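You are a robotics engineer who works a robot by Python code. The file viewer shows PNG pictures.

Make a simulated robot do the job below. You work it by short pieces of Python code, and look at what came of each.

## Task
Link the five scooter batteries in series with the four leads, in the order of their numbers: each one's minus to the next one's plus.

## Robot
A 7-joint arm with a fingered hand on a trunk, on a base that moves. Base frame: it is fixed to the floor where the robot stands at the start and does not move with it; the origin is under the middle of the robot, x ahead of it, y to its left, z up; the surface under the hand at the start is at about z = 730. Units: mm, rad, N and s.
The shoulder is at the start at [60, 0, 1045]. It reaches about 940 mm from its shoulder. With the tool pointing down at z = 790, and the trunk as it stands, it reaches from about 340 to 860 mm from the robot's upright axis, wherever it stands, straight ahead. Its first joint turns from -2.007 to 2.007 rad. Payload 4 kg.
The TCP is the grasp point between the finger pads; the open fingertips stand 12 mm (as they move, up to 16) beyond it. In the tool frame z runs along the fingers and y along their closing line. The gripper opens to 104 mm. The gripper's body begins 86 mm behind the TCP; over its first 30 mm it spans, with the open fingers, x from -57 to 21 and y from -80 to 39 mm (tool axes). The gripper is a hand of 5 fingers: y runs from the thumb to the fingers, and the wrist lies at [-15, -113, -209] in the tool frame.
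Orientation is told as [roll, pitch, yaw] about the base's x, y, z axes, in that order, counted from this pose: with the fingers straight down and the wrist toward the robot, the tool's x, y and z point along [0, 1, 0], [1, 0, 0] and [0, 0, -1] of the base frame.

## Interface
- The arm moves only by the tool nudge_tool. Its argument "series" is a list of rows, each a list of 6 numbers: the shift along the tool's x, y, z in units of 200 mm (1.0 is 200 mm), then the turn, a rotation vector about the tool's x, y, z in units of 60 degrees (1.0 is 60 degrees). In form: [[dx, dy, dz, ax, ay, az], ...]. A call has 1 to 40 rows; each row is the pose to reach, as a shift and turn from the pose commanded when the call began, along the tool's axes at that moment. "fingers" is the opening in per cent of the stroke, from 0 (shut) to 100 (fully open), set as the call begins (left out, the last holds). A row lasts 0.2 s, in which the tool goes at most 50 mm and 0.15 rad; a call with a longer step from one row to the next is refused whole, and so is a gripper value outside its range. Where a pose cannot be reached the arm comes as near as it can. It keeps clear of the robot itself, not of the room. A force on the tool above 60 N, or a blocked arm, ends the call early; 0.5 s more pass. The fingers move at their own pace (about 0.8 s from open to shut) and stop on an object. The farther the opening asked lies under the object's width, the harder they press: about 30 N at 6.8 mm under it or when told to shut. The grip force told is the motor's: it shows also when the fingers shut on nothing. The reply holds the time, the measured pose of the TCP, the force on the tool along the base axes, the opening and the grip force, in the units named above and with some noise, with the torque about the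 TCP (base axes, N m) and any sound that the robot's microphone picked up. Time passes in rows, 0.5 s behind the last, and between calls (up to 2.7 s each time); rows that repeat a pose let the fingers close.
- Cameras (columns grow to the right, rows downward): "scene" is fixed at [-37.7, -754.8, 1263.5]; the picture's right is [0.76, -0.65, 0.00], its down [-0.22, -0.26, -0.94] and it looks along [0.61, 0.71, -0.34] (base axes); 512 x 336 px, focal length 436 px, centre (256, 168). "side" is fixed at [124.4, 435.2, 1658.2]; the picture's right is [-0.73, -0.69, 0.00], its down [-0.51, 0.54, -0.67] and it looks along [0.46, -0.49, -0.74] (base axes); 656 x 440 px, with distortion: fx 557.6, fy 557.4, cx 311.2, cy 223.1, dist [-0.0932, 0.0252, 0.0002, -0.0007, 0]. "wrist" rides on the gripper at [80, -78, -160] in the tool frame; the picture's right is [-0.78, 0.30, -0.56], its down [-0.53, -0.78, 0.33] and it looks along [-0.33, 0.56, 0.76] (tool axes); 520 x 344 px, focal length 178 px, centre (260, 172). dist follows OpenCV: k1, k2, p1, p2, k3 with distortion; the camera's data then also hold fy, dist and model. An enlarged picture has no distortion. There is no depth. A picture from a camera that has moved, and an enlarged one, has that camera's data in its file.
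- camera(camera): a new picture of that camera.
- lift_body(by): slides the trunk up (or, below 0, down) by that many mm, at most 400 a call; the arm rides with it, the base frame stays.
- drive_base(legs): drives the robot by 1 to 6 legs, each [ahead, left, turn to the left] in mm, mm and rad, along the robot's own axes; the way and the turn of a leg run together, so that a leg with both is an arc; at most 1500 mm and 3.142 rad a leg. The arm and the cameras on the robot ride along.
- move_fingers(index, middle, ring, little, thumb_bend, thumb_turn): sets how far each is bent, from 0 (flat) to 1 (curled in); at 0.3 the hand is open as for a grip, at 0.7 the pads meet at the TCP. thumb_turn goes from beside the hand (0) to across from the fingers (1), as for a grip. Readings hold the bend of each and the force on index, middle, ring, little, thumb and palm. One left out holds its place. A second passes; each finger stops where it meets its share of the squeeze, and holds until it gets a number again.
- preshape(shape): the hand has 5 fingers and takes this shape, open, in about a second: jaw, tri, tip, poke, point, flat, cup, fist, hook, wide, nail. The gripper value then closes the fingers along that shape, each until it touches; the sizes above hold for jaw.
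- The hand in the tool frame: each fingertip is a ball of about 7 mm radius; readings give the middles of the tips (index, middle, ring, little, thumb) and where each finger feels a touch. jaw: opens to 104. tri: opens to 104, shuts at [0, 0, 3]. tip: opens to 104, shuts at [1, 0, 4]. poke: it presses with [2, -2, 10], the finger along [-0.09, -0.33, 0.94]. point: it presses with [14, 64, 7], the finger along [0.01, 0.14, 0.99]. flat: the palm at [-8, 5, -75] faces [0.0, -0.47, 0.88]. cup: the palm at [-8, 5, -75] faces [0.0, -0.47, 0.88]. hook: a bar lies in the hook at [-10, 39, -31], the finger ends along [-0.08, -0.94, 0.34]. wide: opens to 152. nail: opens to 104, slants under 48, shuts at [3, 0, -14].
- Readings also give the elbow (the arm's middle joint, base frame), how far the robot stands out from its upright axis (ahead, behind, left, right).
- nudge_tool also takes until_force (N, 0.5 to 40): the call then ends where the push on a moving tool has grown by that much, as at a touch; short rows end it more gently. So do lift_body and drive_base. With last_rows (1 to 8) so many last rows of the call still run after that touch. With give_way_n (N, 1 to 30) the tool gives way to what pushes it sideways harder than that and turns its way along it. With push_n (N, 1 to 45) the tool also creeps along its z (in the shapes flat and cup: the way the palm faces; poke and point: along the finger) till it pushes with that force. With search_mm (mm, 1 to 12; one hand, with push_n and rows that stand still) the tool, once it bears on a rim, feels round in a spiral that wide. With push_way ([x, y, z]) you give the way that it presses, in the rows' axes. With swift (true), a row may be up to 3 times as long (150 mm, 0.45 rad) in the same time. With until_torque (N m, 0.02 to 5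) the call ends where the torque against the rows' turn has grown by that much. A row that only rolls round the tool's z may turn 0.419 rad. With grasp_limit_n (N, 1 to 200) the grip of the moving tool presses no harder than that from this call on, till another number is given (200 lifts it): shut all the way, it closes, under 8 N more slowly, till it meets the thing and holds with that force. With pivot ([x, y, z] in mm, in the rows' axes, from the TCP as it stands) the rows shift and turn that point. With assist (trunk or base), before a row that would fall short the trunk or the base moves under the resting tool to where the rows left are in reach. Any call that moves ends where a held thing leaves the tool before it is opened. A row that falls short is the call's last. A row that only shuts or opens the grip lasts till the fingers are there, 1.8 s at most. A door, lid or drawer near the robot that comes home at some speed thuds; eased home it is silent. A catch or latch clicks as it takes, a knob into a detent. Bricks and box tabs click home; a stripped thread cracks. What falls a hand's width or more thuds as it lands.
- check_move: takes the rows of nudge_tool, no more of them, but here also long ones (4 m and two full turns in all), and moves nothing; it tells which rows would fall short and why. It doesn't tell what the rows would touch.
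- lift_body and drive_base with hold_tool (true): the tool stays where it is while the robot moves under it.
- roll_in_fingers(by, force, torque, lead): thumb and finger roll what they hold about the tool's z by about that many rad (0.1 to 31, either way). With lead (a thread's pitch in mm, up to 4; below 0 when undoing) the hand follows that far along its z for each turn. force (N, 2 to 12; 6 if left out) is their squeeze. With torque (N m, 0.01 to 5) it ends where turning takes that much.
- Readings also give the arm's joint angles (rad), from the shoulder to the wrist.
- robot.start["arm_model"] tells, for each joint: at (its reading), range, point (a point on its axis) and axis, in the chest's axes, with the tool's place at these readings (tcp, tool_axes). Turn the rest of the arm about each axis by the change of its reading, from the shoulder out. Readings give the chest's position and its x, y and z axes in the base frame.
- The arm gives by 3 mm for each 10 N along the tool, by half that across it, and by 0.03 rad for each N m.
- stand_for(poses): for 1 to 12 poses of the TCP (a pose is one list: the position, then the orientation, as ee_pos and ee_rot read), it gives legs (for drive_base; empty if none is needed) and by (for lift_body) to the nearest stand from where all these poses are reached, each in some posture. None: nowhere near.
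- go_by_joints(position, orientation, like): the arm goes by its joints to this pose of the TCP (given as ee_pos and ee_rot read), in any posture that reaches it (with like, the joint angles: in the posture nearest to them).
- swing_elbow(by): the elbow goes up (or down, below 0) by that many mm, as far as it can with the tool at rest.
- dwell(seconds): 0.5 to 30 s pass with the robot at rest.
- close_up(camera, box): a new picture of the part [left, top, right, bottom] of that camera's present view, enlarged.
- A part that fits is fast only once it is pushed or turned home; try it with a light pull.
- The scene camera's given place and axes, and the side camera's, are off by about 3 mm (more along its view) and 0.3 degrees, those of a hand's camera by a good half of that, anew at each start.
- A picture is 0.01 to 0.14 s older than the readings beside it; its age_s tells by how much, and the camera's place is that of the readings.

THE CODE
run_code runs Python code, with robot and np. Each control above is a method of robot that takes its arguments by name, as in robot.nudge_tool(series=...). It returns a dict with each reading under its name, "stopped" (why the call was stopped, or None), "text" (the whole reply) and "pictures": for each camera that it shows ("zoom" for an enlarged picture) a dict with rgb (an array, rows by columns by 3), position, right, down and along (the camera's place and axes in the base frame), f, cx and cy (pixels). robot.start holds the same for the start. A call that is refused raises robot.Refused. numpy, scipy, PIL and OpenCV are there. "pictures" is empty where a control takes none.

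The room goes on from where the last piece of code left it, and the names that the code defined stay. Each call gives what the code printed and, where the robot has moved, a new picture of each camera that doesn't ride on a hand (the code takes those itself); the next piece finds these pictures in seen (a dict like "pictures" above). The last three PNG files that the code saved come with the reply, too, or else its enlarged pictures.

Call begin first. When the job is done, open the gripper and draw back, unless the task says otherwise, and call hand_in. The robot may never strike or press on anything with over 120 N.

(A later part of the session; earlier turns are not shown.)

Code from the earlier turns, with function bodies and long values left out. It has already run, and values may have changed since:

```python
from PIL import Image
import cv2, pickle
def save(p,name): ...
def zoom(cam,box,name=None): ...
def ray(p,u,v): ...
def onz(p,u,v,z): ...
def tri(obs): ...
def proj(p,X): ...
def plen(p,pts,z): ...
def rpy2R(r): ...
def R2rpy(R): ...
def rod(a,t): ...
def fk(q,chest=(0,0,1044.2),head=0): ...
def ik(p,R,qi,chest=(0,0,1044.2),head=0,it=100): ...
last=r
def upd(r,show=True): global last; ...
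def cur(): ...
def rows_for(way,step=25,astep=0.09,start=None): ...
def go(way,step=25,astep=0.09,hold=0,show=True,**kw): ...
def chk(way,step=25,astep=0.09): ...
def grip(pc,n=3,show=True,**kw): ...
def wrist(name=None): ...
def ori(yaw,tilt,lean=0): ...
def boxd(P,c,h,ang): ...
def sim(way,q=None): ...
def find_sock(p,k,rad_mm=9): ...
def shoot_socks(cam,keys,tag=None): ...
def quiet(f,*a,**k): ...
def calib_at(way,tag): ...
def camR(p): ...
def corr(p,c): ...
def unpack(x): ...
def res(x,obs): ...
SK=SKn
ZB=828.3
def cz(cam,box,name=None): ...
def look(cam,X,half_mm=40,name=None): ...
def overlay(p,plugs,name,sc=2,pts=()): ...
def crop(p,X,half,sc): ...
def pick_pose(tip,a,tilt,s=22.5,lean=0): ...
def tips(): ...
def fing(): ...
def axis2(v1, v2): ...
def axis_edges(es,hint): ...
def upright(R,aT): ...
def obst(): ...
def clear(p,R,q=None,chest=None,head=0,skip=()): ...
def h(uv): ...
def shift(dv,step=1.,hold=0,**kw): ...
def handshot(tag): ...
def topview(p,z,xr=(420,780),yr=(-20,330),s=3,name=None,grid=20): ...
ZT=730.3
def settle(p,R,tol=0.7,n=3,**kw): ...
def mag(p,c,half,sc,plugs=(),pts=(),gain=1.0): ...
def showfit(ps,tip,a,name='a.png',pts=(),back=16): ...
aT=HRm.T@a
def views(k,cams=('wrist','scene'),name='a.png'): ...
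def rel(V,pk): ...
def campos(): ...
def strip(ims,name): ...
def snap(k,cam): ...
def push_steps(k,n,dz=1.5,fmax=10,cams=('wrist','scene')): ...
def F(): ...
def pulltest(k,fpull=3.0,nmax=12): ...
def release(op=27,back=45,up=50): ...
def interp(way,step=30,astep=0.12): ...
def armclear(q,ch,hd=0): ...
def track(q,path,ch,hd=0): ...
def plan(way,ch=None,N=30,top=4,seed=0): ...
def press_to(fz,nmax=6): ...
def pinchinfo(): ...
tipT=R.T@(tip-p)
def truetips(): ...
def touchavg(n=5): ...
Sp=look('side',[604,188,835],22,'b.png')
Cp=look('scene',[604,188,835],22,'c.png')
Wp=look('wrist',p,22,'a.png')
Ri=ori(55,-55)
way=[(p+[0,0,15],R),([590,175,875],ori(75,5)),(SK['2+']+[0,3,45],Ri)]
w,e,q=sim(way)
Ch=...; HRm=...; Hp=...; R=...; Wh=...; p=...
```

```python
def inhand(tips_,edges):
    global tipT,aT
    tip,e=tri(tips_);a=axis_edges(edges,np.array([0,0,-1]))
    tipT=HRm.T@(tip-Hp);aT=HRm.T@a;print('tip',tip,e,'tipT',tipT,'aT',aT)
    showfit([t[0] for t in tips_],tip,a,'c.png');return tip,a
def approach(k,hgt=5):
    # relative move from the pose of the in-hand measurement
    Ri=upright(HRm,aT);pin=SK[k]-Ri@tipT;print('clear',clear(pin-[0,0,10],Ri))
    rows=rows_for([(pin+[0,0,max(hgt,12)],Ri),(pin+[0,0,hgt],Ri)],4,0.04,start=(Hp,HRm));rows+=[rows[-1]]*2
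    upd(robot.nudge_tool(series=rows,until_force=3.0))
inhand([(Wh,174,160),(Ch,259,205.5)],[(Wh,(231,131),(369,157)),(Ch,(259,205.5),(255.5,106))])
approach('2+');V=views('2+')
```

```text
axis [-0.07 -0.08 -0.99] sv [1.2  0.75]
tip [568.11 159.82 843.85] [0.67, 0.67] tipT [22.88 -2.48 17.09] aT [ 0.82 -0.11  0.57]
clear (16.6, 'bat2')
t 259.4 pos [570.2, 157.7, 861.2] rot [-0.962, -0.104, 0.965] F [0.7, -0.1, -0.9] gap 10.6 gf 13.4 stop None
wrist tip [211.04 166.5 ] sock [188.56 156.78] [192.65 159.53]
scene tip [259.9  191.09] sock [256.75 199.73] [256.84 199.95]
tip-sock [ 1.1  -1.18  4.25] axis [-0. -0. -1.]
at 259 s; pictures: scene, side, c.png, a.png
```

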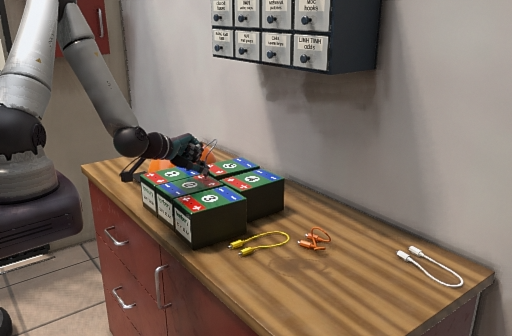

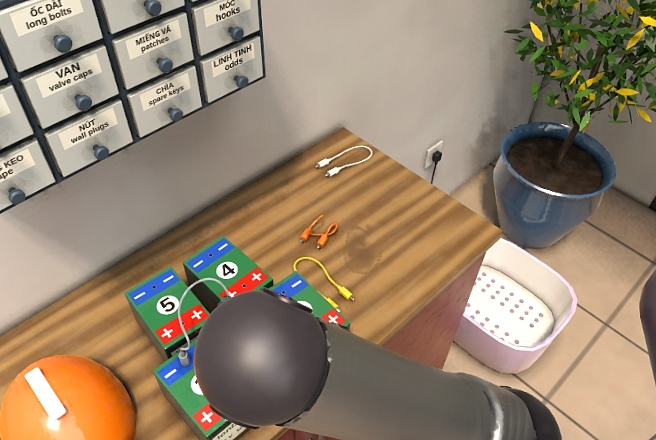

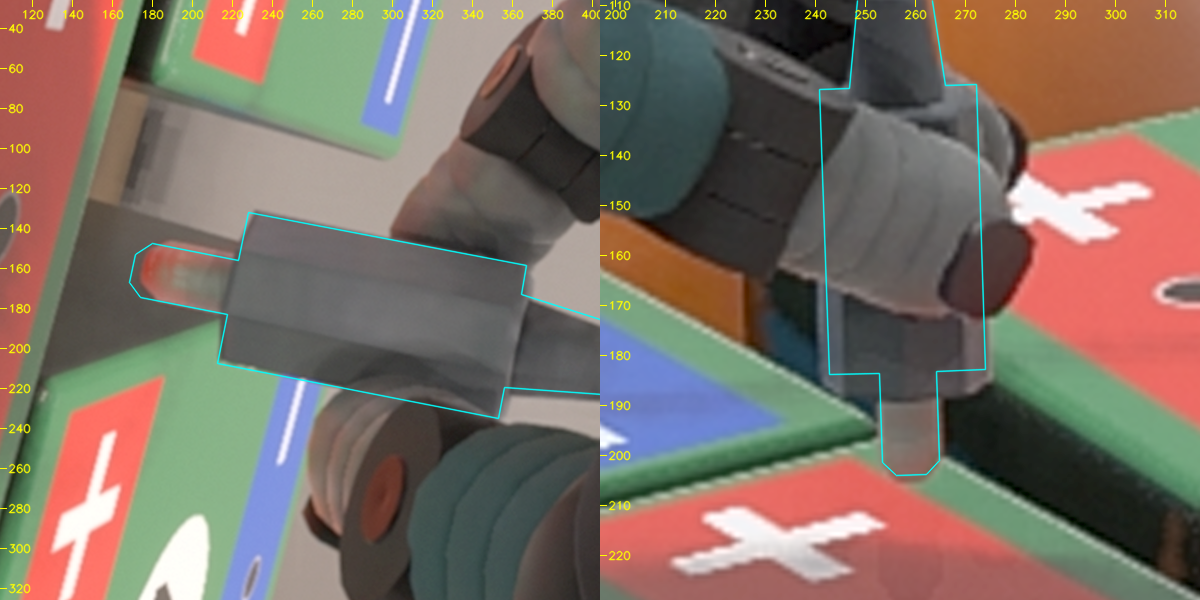

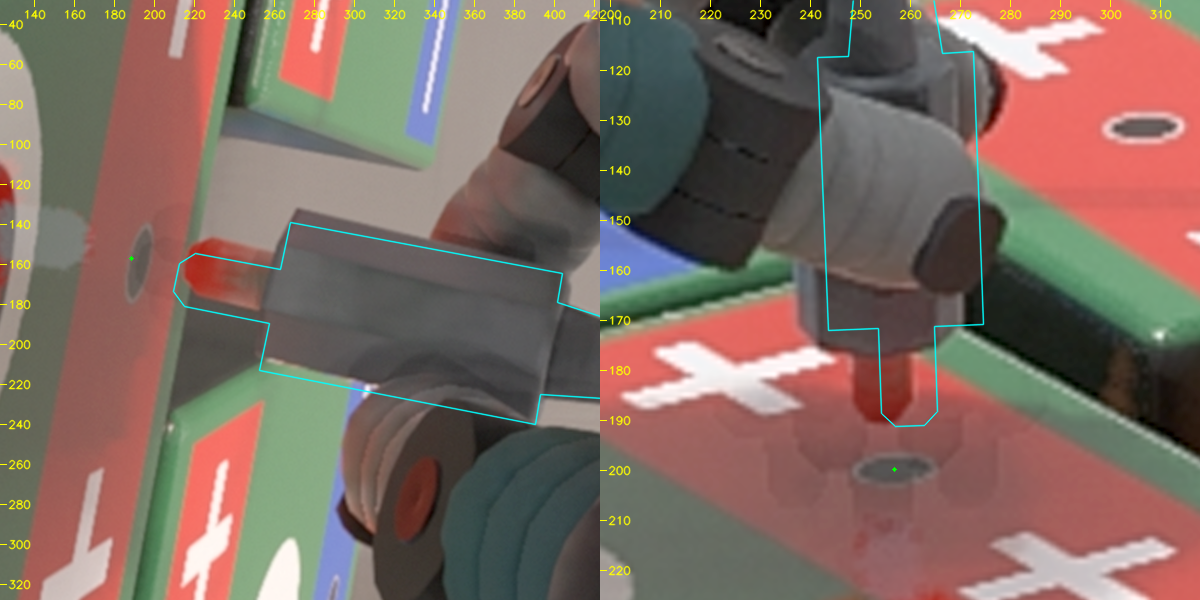

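```python
def fine(k,pk,hgt=1.8,cams=('wrist','scene')):
    global V
    d=rel(V,pk);shift([-d[0],-d[1],-(d[2]-hgt)],step=1,hold=3,until_force=3)
    V=views(k,cams)
fine('2+',{'wrist':((215,160),(192.6,159.5)),'scene':((254.7,190),(256.8,199.9))})
```

```text
tip [569.55 159.12 833.3 ] [0.22, 0.22] sock [569.94 158.32 828.83] [0.39, 0.39] d [-0.39  0.81  4.48]
t 260.8 pos [569.6, 157.0, 859.7] rot [-0.962, -0.104, 0.965] F [0.5, 0.3, -0.3] gap 10.6 gf 13.6 stop None
wrist tip [200.81 170.2 ] sock [187.66 157.94] [185.45 156.27]
scene tip [259.81 194.95] sock [256.75 199.73] [256.8  200.45]
tip-sock [ 0.5  -1.88  2.75] axis [-0. -0. -1.]
at 261 s; pictures: scene, side, a.png
```

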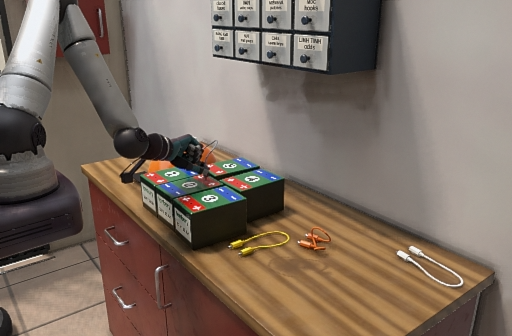

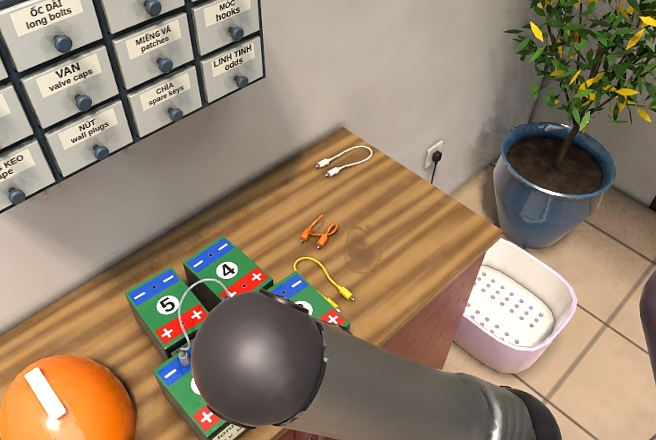

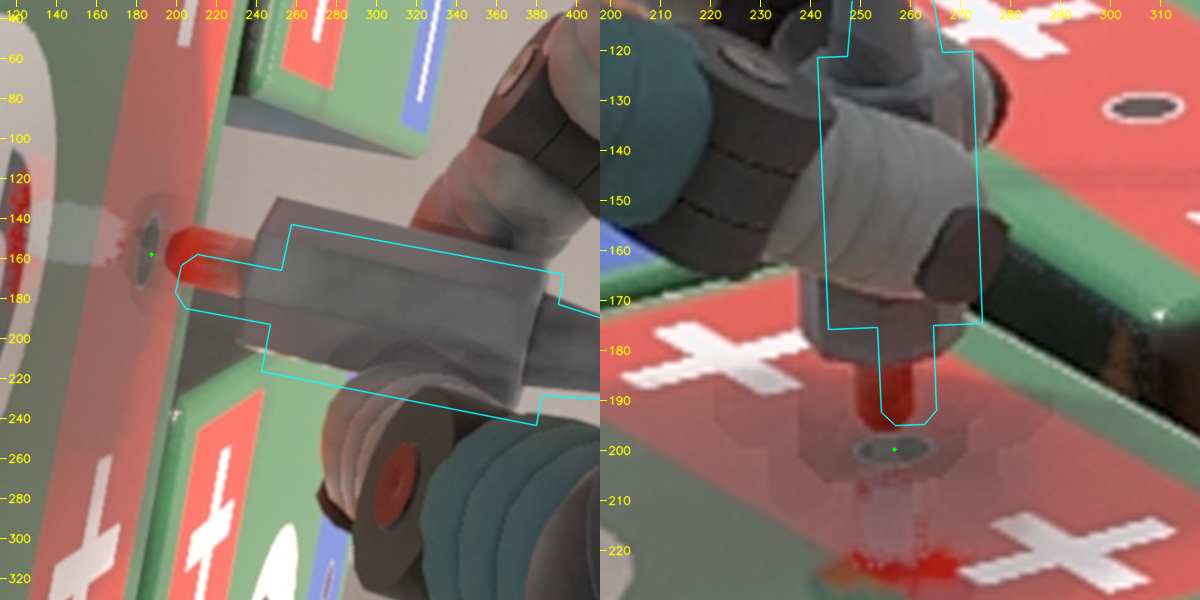

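```python
d=rel(V,{'wrist':((195,157),(185.5,156.3)),'scene':((255.3,196),(256.8,200))})
shift([-d[0],-d[1],-1],hold=2,show=False)
push_steps('2+',5,fmax=6);pinchinfo()
```

```text
tip [569.81 159.3  829.89] [0.15, 0.15] sock [570.33 159.   827.92] [0.13, 0.13] d [-0.52  0.3   1.96]
0 [571.0, 157.1, 855.8] F [-0.25, 0.06, 0.87] gap 10.1 14.1 None
1 [571.1, 156.3, 855.5] F [-0.05, 0.65, 1.31] gap 10.1 13.3 None
2 [570.9, 155.4, 854.4] F [0.83, 0.08, 2.76] gap 8.7 30.2 None
3 [570.6, 156.1, 853.2] F [1.24, 0.06, 4.73] gap 8.2 29.7 None
4 [571.3, 157.1, 854.3] F [0.98, 0.4, 5.91] gap 8.1 30.0 None
gap 8.1 gf 30.0 ff [26.3, 0.0, 0.0, 0.0, 25.9, 0.0] tips [1.3, 11.5, 3.3] [0.1, -9.6, 2.4] touch [[2.7, 8.8, 2.5], None, None, None, [0.7, -4.8, 1.0]] F [0.98, 0.4, 5.91]
at 268 s; pictures: scene, side, b.png
```

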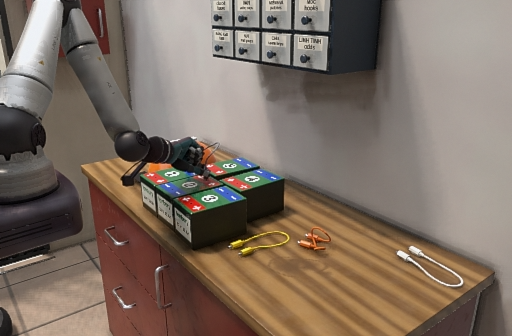

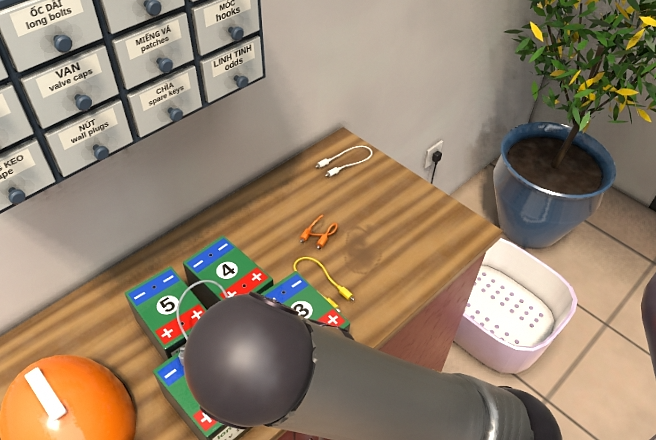

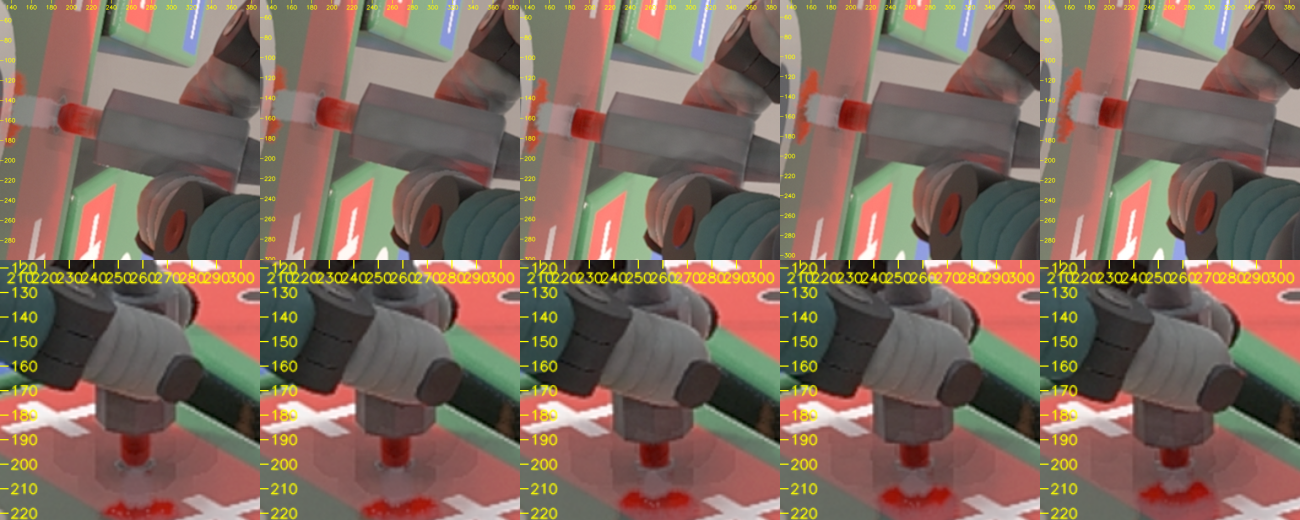

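```python
def push_home(k,n=8,dz=1.5,fmax=18,cams=('wrist','scene')):
    rows=[[] for c in cams];snapd=False
    for i in range(n):
        r=shift([0,0,-dz],step=0.75,hold=3,until_force=10,show=False)
        f=(r.get('mean force') or r['contact_force'])
        print(i,r['ee_pos'],'F',f,'gap',r['finger_gap'],r['finger_force'],r['stopped'])
        for c,row in zip(cams,rows): row.append(snap(k,c))
        if 'snap' in r['text']: snapd=True;break
        if r['stopped'] or f[2]>fmax or np.hypot(f[0],f[1])>6: break
    Image.fromarray(np.vstack([np.hstack(r_[-6:]) for r_ in rows if r_])).save('b.png');return snapd
ok=push_home('2+');print(ok)
```

```text
0 [571.5, 156.6, 852.7] F [1.18, 0.1, 8.58] gap 8.1 30.3 None
1 [571.9, 156.7, 852.2] F [0.52, -0.54, 10.1] gap 8.1 30.5 None
2 [570.9, 155.1, 851.1] F [0.83, -0.85, 12.93] gap 8.2 29.7 None
['heard: snap']
3 [571.3, 156.0, 847.7] F [0.98, -0.48, 10.59] gap 8.1 30.5 None
True
at 273 s; pictures: scene, side, b.png
```

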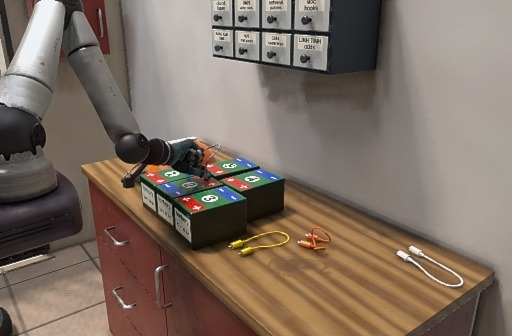

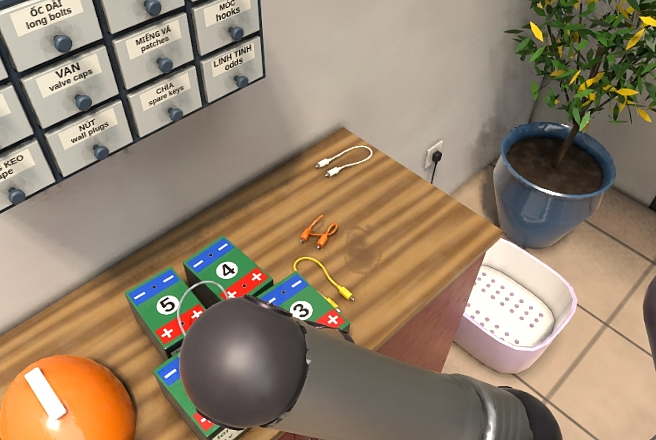

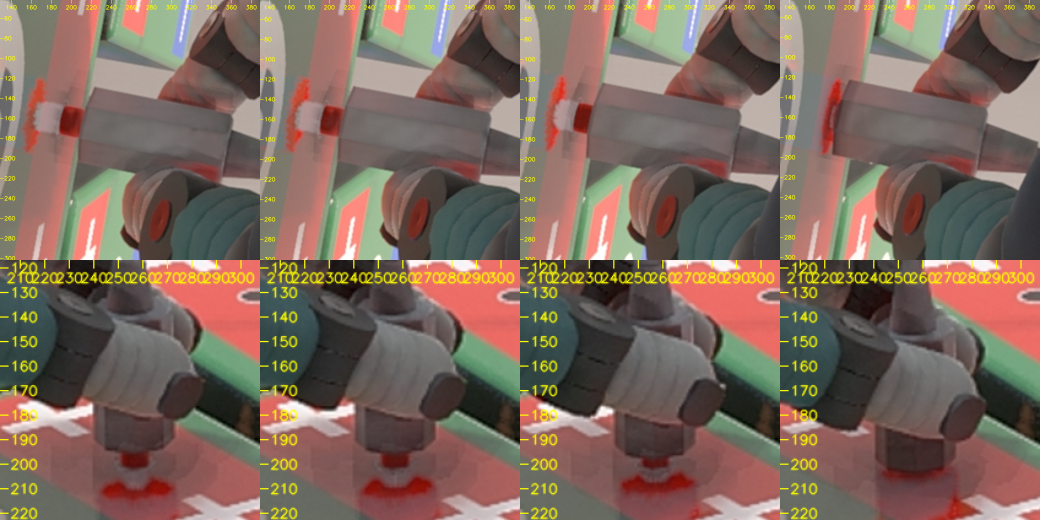

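```python
def finish(k,cams=('wrist','scene')):
    ims=[]
    for i in range(4):
        shift([0,0,-1.2],hold=3,show=False);f=last['mean force'];print(f)
        if f[2]>13.5: break
    ims=[snap(k,c) for c in cams]
    pulltest(k);ims+=[snap(k,c) for c in cams];strip(ims,'a.png')
finish('2+')
```

```text
[0.82, -1.05, 9.92]
[0.29, -0.72, 12.78]
[0.56, -0.9, 14.62]
pull log [np.float64(14.4), np.float64(9.2), np.float64(1.8), np.float64(-2.3), np.float64(-4.6)] [571.9, 155.4, 849.8]
rest [ 2.73 -0.62  0.04]
at 284 s; pictures: scene, side, a.png
```

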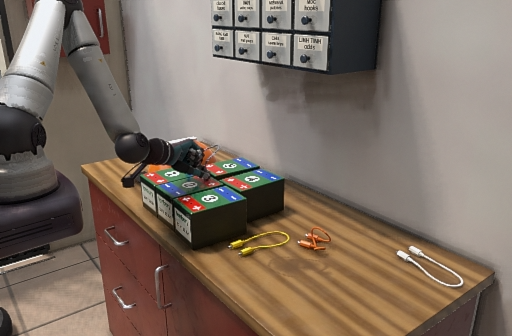

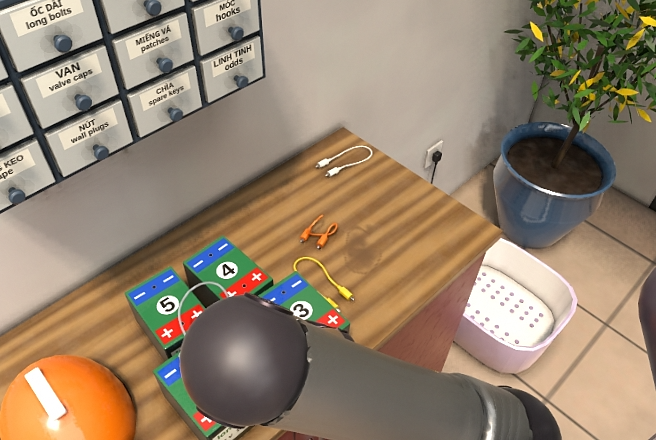

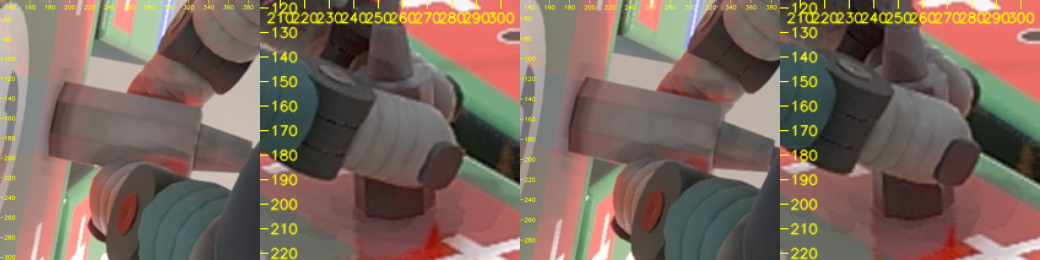

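```python
release(27,30,60);PLUGGED=['1-','2+'];print(last['joint angles'])
p,R=cur()
way=[(p+[0,-30,50],ori(55,-30))];w,e,q=sim(way)
if e<0.005: go(way)
r=upd(robot.drive_base(legs=[[-50,-200,0]]));print(r['robot x, y, heading'],r['joint angles'])
Sa=look('side',[590,150,830],170);topview(Sa,ZB,name='a.png');look('scene',[590,180,860],80,'b.png');
```

```text
t 289.9 pos [548.9, 169.0, 923.9] rot [-0.962, -0.105, 0.966] F [-0.3, -0.7, 0.7] gap 28.0 gf 0.0 stop None
[-1.007, 0.492, -0.913, 2.487, -0.211, -0.873, -0.604]
sim: clear (61.3, 'plug2+') err 0.0 q [-0.64  0.1  -0.75  2.21 -1.8  -0.4   0.76]
t 291.8 pos [548.5, 138.6, 974.8] rot [-0.526, 0.0, 0.959] F [-1.1, 0.3, -0.4] gap 28.0 gf 0.1 stop None
t 293.8 pos [499.2, -62.7, 974.7] rot [-0.525, 0.001, 0.958] F [0.0, -0.8, 1.0] gap 28.0 gf 0.0 stop None
[11.3, -78.6, 0.001] [-0.651, 0.089, -0.757, 2.215, -1.808, -0.394, 0.763]
at 294 s; pictures: scene, side, a.png, b.png
```

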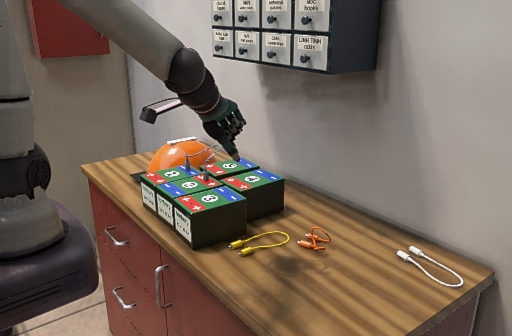

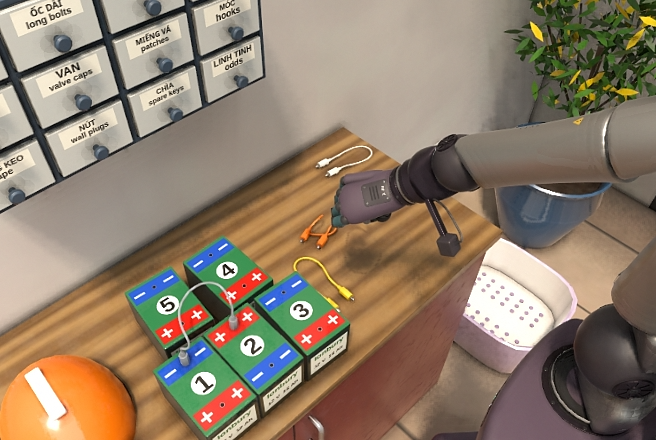

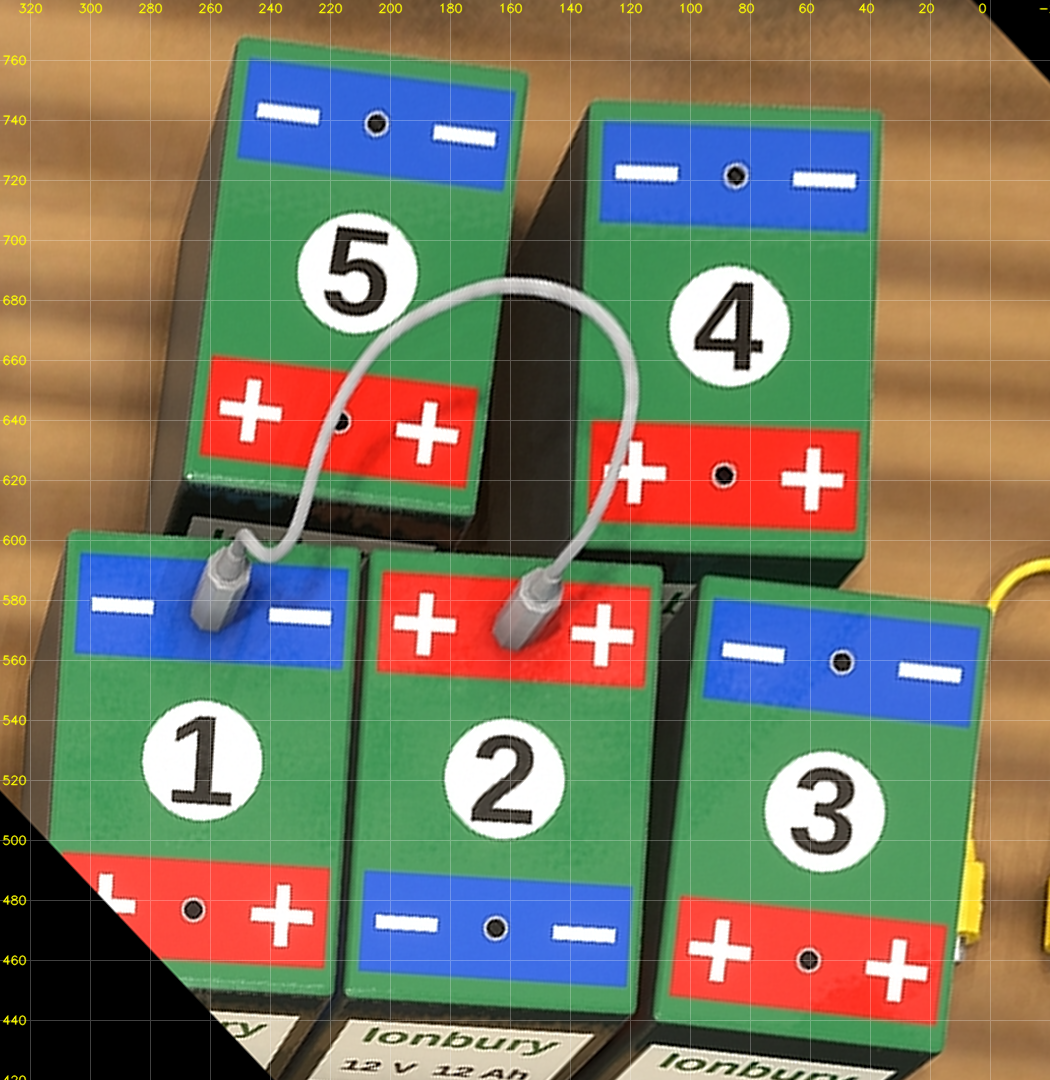

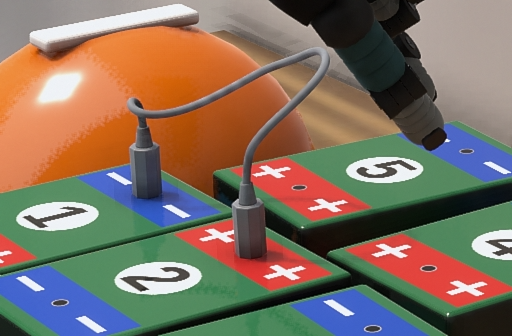

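```python
Sy=look('side',[510,-70,737],30,'a.png');Cy=look('scene',[510,-70,737],30,'b.png')
pg=np.array([518,-77,740.]);Rg=ori(84,35);st=np.array([560,102,838.]);Rs=ori(-5,35)
for psi in (80,110):
    Ri=ori(psi,-55)
    way=[cur(),(pg+[0,0,130],ori(75,10)),(pg+[0,0,30],Rg),(pg,Rg),(pg+[0,0,140],Rg),([555,40,885],Rs),(st,Rs),([530,120,1080],ori(60,-10)),([480,215,1090],Ri),(SK['3+']+[0,0,50],Ri),(SK['3+']+[0,0,17],Ri)]
    print(psi);o=plan(way,N=20,top=3)
```

```text
80
current posture False 51 / 65 margin 0 clear 102 jump 0.23 [-1.5   0.06 -0.96  1.94 -2.83 -0.26  1.97]
110
current posture True 67 / 67 margin 0.17 clear 102 jump 0.2 [-0.49  0.77 -0.61  2.3  -1.15 -1.39 -0.83]
6 margin 0.33 clear 103 jump 0.17 [ 1.38  0.41  1.49  2.21 -0.66  0.16 -0.58] [ 1.1   1.24  1.14  2.3  -1.02 -0.07 -1.73]
5 margin 0.33 clear 103 jump 0.21 [ 1.4   0.57  1.58  2.21 -1.18  0.28 -0.14] [ 1.04  1.13  1.06  2.3  -1.34 -0.18 -1.36]
9 margin 0.29 clear 103 jump 0.21 [-0.15  0.07 -0.24  2.21 -1.85 -0.35  0.79] [-0.16  0.67 -0.26  2.3  -1.23 -1.17 -0.92]
at 294 s; pictures: a.png, b.png
```

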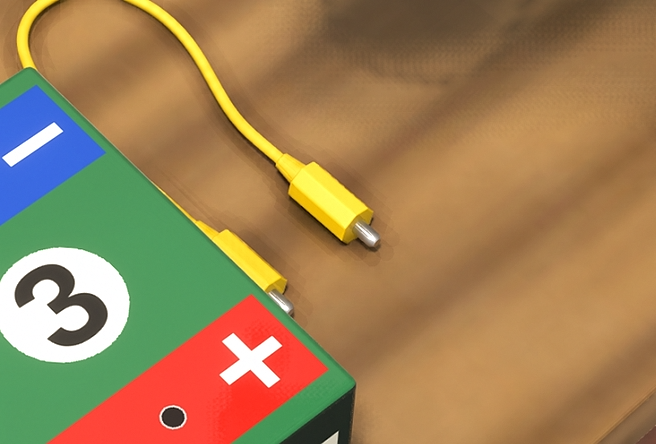

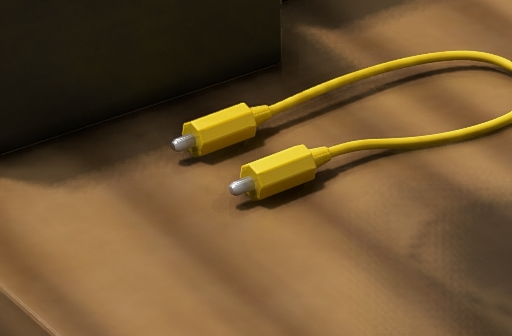

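```python
def lying(tips_,backs,name='c.png',extra=()):
    t,e=tri(tips_);b,e2=tri(backs);a=(t-b)/np.linalg.norm(t-b)
    print('tip',t,e,'back',b,e2,'len',round(np.linalg.norm(t-b),1),'yaw',round((np.degrees(np.arctan2(a[1],a[0]))-90+180)%360-180,1),'mid',t-a*22.5)
    showfit([x[0] for x in tips_]+list(extra),t,a,name,back=22);return t,a
def safe_go(way,minc=15,**kw):
    w,e,q=sim(way)
    if w[0]<minc or e>0.005: raise RuntimeError('path not clear')
    return go(way,**kw)
def hover_views(t,a):
    global Wp,Sp,Cp
    c=t-a*22.5;Wp=look('wrist',c,25);Sp=look('side',c,25);Cp=look('scene',c,25)
    ims=[overlay(v,[(t,a,None)],None,1,truetips()) for v in (Wp,Sp,Cp)]
    Image.fromarray(np.hstack([cv2.resize(i,(int(i.shape[1]*380/i.shape[0]),380)) for i in ims])).save('a.png')
    p,R=cur();m=np.mean(truetips(),0);print('tips mid - plug mid',m-c,'in tool y',(m-c)@R[:,1],'along',(m-c)@a)
ty,ay=lying([(Sy,378,243),(Cy,231,189)],[(Sy,281,160),(Cy,329,153)])
PIN=np.array([0.5,-0.5,5.0])
pg,Rg,yaw=pick_pose([ty[0],ty[1],ZT+7],ay,35);print(pg,yaw)
safe_go([(pg+[0,0,130],ori(75,10)),(pg+[0,0,40],Rg),(pg+[0,0,15],Rg)],step=14,astep=0.08,hold=2,fingers=22.0)
hover_views(ty,ay);print(last['joint angles'])
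```

```text
tip [492.37 -75.13 737.92] [0.46, 0.46] back [538.09 -78.52 737.3 ] [0.53, 0.53] len 45.8 yaw 85.8 mid [514.81 -76.79 737.61]
[518.12 -76.54 741.11] 85.76251905292372
sim: clear (28.8, 'table') err 0.0001 q [-0.07  1.31 -0.55  1.09 -2.12 -1.71  1.21]
t 298.1 pos [516.9, -75.8, 756.3] rot [0.609, 0.003, 1.496] F [0.7, 0.9, -0.2] gap 23.5 gf 0.1 stop None
tips mid - plug mid [-0.77  0.79 14.45] in tool y 0.6901314185702564 along 1.0196276789355656
[-0.077, 1.295, -0.545, 1.115, -2.124, -1.7, 1.201]
at 298 s; pictures: scene, side, c.png, a.png
```

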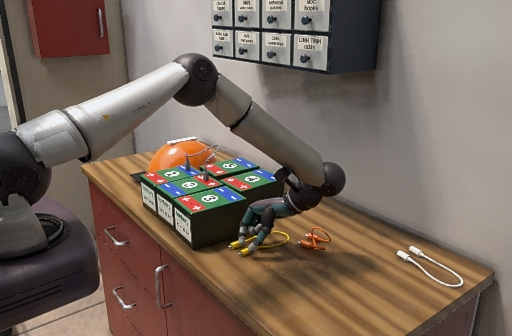

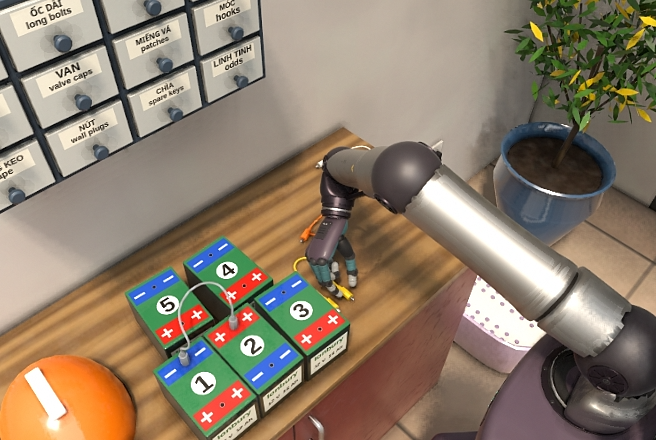

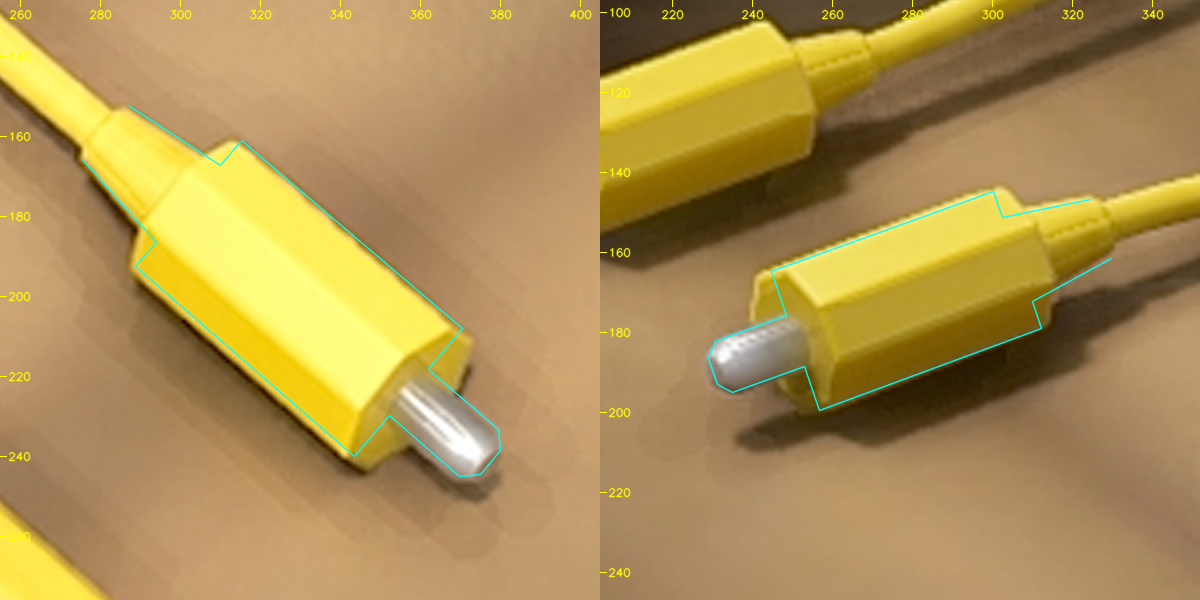

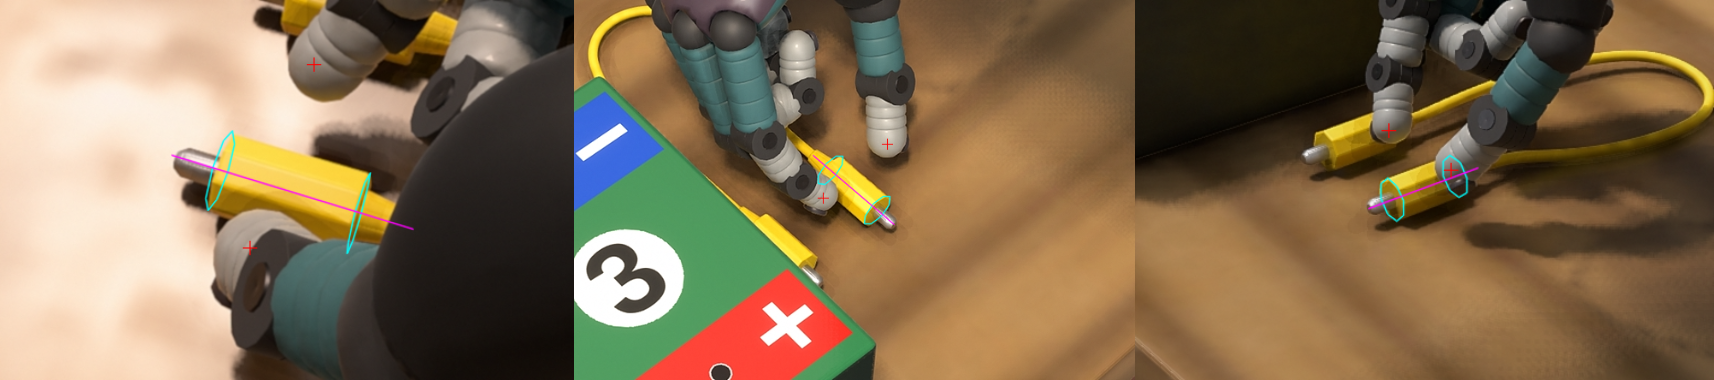

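```python
def shallow_pick(dxy=(0,0),down=18):
    shift([dxy[0],dxy[1],-down],step=2,until_force=2.5);press_to(3.5)
    grip(0,n=6,grasp_limit_n=14,show=False);pinchinfo()
    shift([0,0,12],step=2,hold=2,show=False);pinchinfo()
    assert last['finger_gap']>7 and last['finger forces'][0]>2
shallow_pick((0.8,-0.5))
p,R=cur();Rs=ori(-5,35)
safe_go([(p+[0,0,70],R),([545,-50,880],ori(45,35)),([558,40,880],Rs)],step=10,astep=0.06)
safe_go([([560,100,856],Rs)],step=8,hold=2);pinchinfo()
Wp=look('wrist',[560,104,845],30,'a.png');Sp=look('side',[560,104,845],30,'b.png');Cp=look('scene',[560,40,820],90,'c.png')
```

```text
t 300.6 pos [517.7, -76.0, 742.1] rot [0.607, 0.003, 1.494] F [0.0, 0.7, 0.2] gap 24.1 gf 0.0 stop stopped in row 10: the force on the tool changed by as much as was asked; the commanded pose now lies on the row's line, as far along as the tool got
press [ 0.24 -0.26  2.73] [518.6, -75.7, 741.9] [0.1, 0.0, 0.0, 0.0, 2.8, 0.0] [None, None, None, None, [-5.2, -20.9, 10.9]]
gap 9.3 gf 13.9 ff [13.5, 0.0, 0.0, 0.0, 14.7, 0.0] tips [1.4, 9.7, 3.6] [1.0, -12.8, 3.3] touch [[1.1, 5.9, 4.5], None, None, None, [0.3, -8.7, 4.7]] F [0.0, -0.36, 2.61]
gap 9.5 gf 6.2 ff [6.2, 0.0, 0.0, 0.1, 6.0, 0.0] tips [1.5, 10.8, 3.1] [0.1, -13.9, 3.0] touch [[0.0, 6.4, 4.8], None, None, None, [-0.2, -9.5, 3.8]] F [0.31, -0.23, -0.5]
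sim: clear (32.7, 'bat3') err 0.0001 q [-0.51  0.64 -0.62  2.05 -1.11 -0.74  1.75]
t 313.7 pos [559.0, 39.5, 880.4] rot [0.616, 0.007, -0.086] F [-0.1, 0.0, -0.3] gap 9.5 gf 6.5 stop None
sim: clear (30.7, 'bat3') err 0.0 q [-0.62  0.71 -0.56  2.03 -0.91 -0.67  1.69]
t 316.2 pos [560.4, 99.7, 855.9] rot [0.61, 0.001, -0.087] F [0.0, 0.0, 0.2] gap 8.0 gf 6.5 stop None
gap 8.0 gf 6.5 ff [5.3, 0.0, 0.0, 0.1, 5.8, 0.1] tips [1.5, 10.8, 3.1] [1.8, -14.1, 3.3] touch [[0.9, 5.5, 5.6], None, None, None, [0.4, -8.1, 5.3]] F [0.12, 0.1, -0.39]
at 316 s; pictures: scene, side, a.png, b.png, c.png
```

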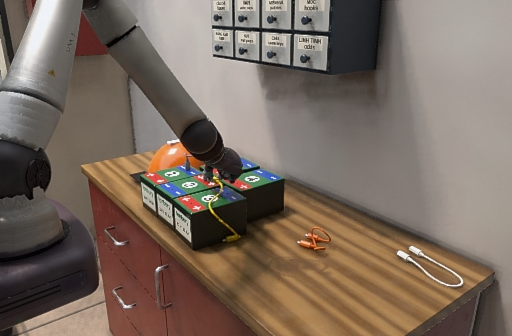

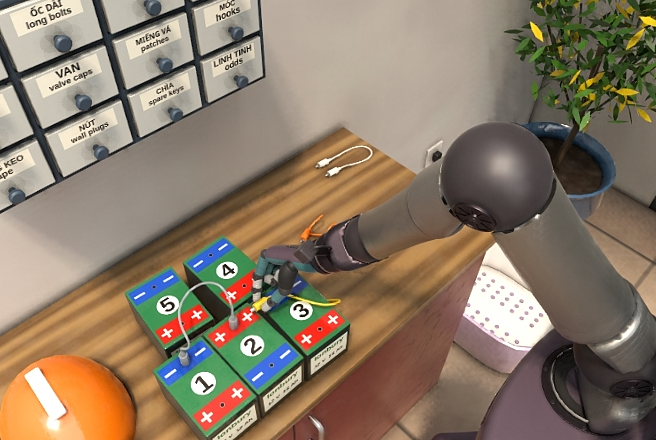

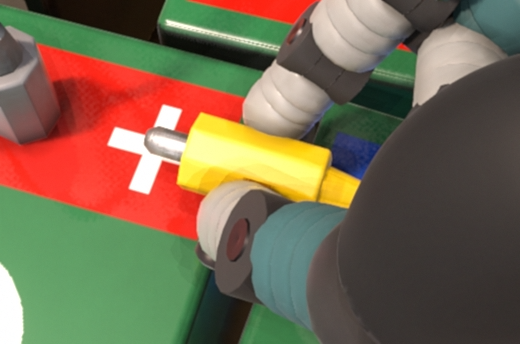

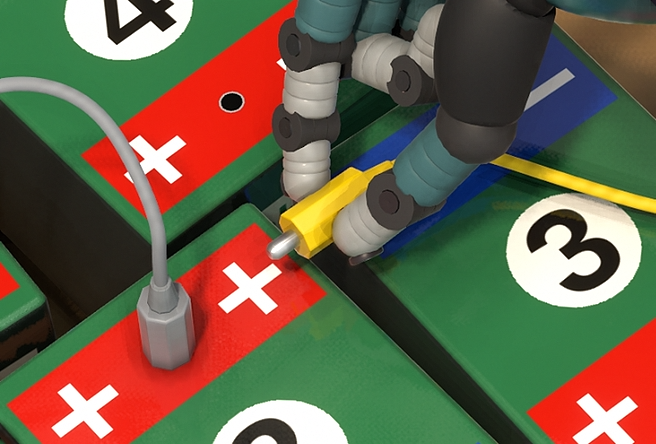

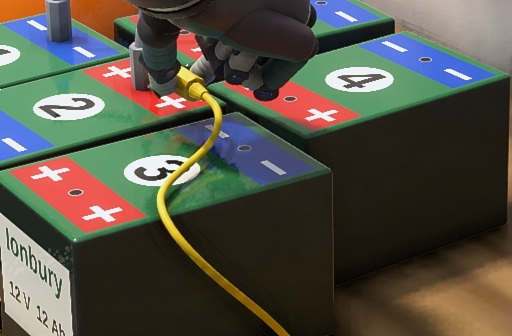

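```python
def set_down(tip,a,target,):
    c=tip-a*22.5;print('mid',c)
    shift([target[0]-c[0],target[1]-c[1],ZB+7-c[2]+3.5],step=3,hold=2,until_force=2,show=False)
    shift([0,0,-7],step=1,until_force=1.5);pinchinfo()
def shots(c,half=22):
    global Wp,Sp,Cp
    Wp=look('wrist',c,half,'a.png');Sp=look('side',c,half,'b.png');Cp=look('scene',c,half,'c.png')
tip,e=tri([(Wp,146,139),(Sp,271,255)]);print(tip,e)
set_down(tip,np.array([np.sin(np.radians(5)),np.cos(np.radians(5)),0]),(568,103.8))
grip(20,n=4,grasp_limit_n=200);print(truetips());shots([568,104,835])
```

```text
[559.61 125.93 850.48] [0.3, 0.3]
mid [557.65 103.51 850.48]
t 320.0 pos [571.4, 100.9, 840.0] rot [0.61, 0.001, -0.087] F [-0.2, -0.8, 1.0] gap 8.8 gf 6.4 stop stopped in row 7: the force on the tool changed by as much as was asked; the commanded pose now lies on the row's line, as far along as the tool got
gap 8.8 gf 6.4 ff [5.6, 0.1, 0.0, 0.1, 6.2, 0.1] tips [1.0, 10.0, 3.8] [2.1, -14.1, 2.9] touch [[1.5, 6.6, 5.0], None, None, None, [1.6, -8.5, 4.0]] F None
t 322.1 pos [571.4, 101.0, 840.0] rot [0.61, 0.001, -0.087] F [0.3, 0.2, 0.0] gap 20.8 gf 0.1 stop None
[array([587.49, 102.55, 835.94]), array([554.08, 105.06, 835.69])]
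at 322 s; pictures: scene, side, a.png, b.png, c.png
```

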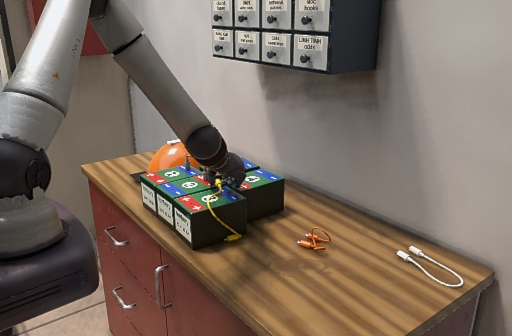

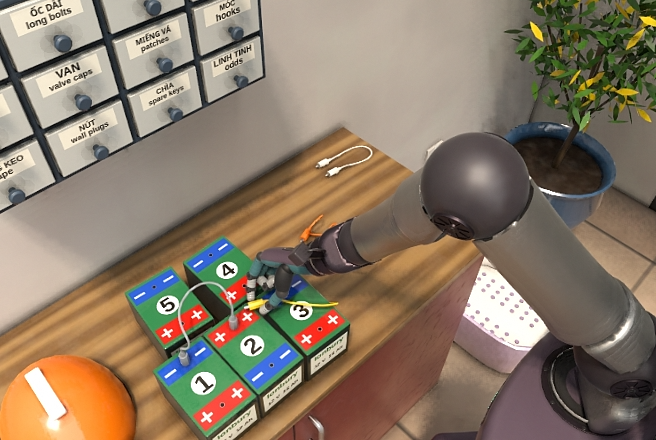

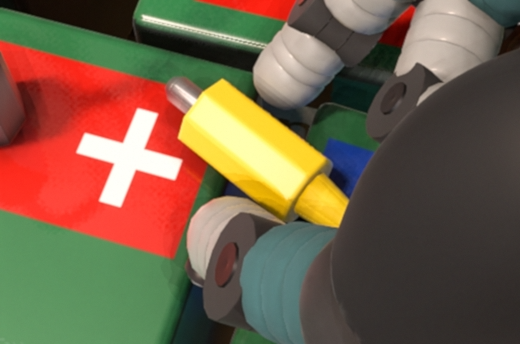

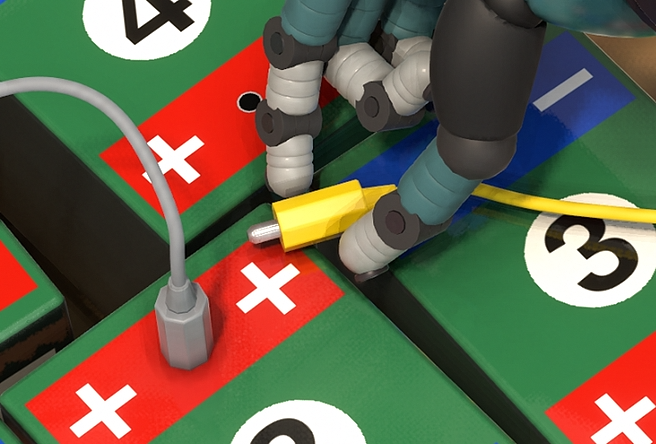

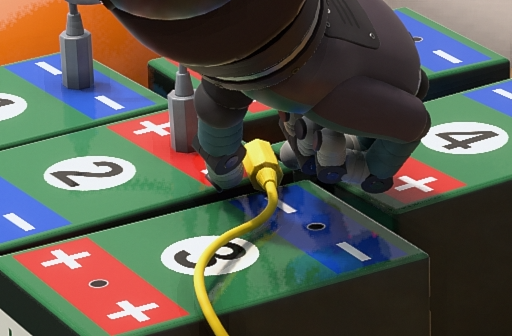

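```python
shift([1.5,0,-2.5],step=1,hold=2,until_force=3);pinchinfo();print(truetips())
ims=[]
for pc in (16,13,10):
    grip(pc,n=4,show=False);print(pc,end=' ');pinchinfo();ims.append(look('wrist',[568,104,835],22)['rgb'])
strip(ims,'a.png');Sp=look('side',[568,104,835],22,'b.png')
```

```text
t 323.3 pos [572.2, 100.5, 838.3] rot [0.61, 0.001, -0.087] F [0.3, 0.3, 0.2] gap 20.8 gf 0.0 stop None
gap 20.8 gf 0.0 ff [0.0, 0.1, 0.0, 0.0, 0.0, 0.0] tips [0.1, 16.7, 3.2] [-0.4, -18.4, 3.2] touch None F [0.01, -0.02, 0.23]
[array([588.29, 102.05, 834.24]), array([554.88, 104.56, 833.99])]
16 gap 15.9 gf 1.4 ff [0.4, 0.0, 0.1, 0.0, 0.5, 0.1] tips [0.5, 12.3, 3.6] [1.1, -14.2, 2.0] touch [[0.5, 7.6, 4.1], None, None, None, [0.4, -7.8, 1.7]] F [0.05, 0.19, -0.05]
13 gap 12.9 gf 0.9 ff [0.6, 0.0, 0.1, 0.0, 0.8, 0.1] tips [0.3, 12.7, 4.0] [-0.4, -13.1, 2.8] touch [[1.2, 7.7, 3.6], None, None, None, [-0.3, -6.8, 3.2]] F [-0.19, 0.04, 0.1]
10 gap 11.7 gf 4.9 ff [1.9, 0.0, 0.0, 0.0, 1.9, 0.1] tips [1.0, 11.3, 3.6] [1.8, -12.1, 2.2] touch [[0.8, 8.4, 4.1], None, None, None, [-0.1, -7.2, 1.9]] F [0.06, 0.02, 0.14]
at 328 s; pictures: scene, side, a.png, b.png
```

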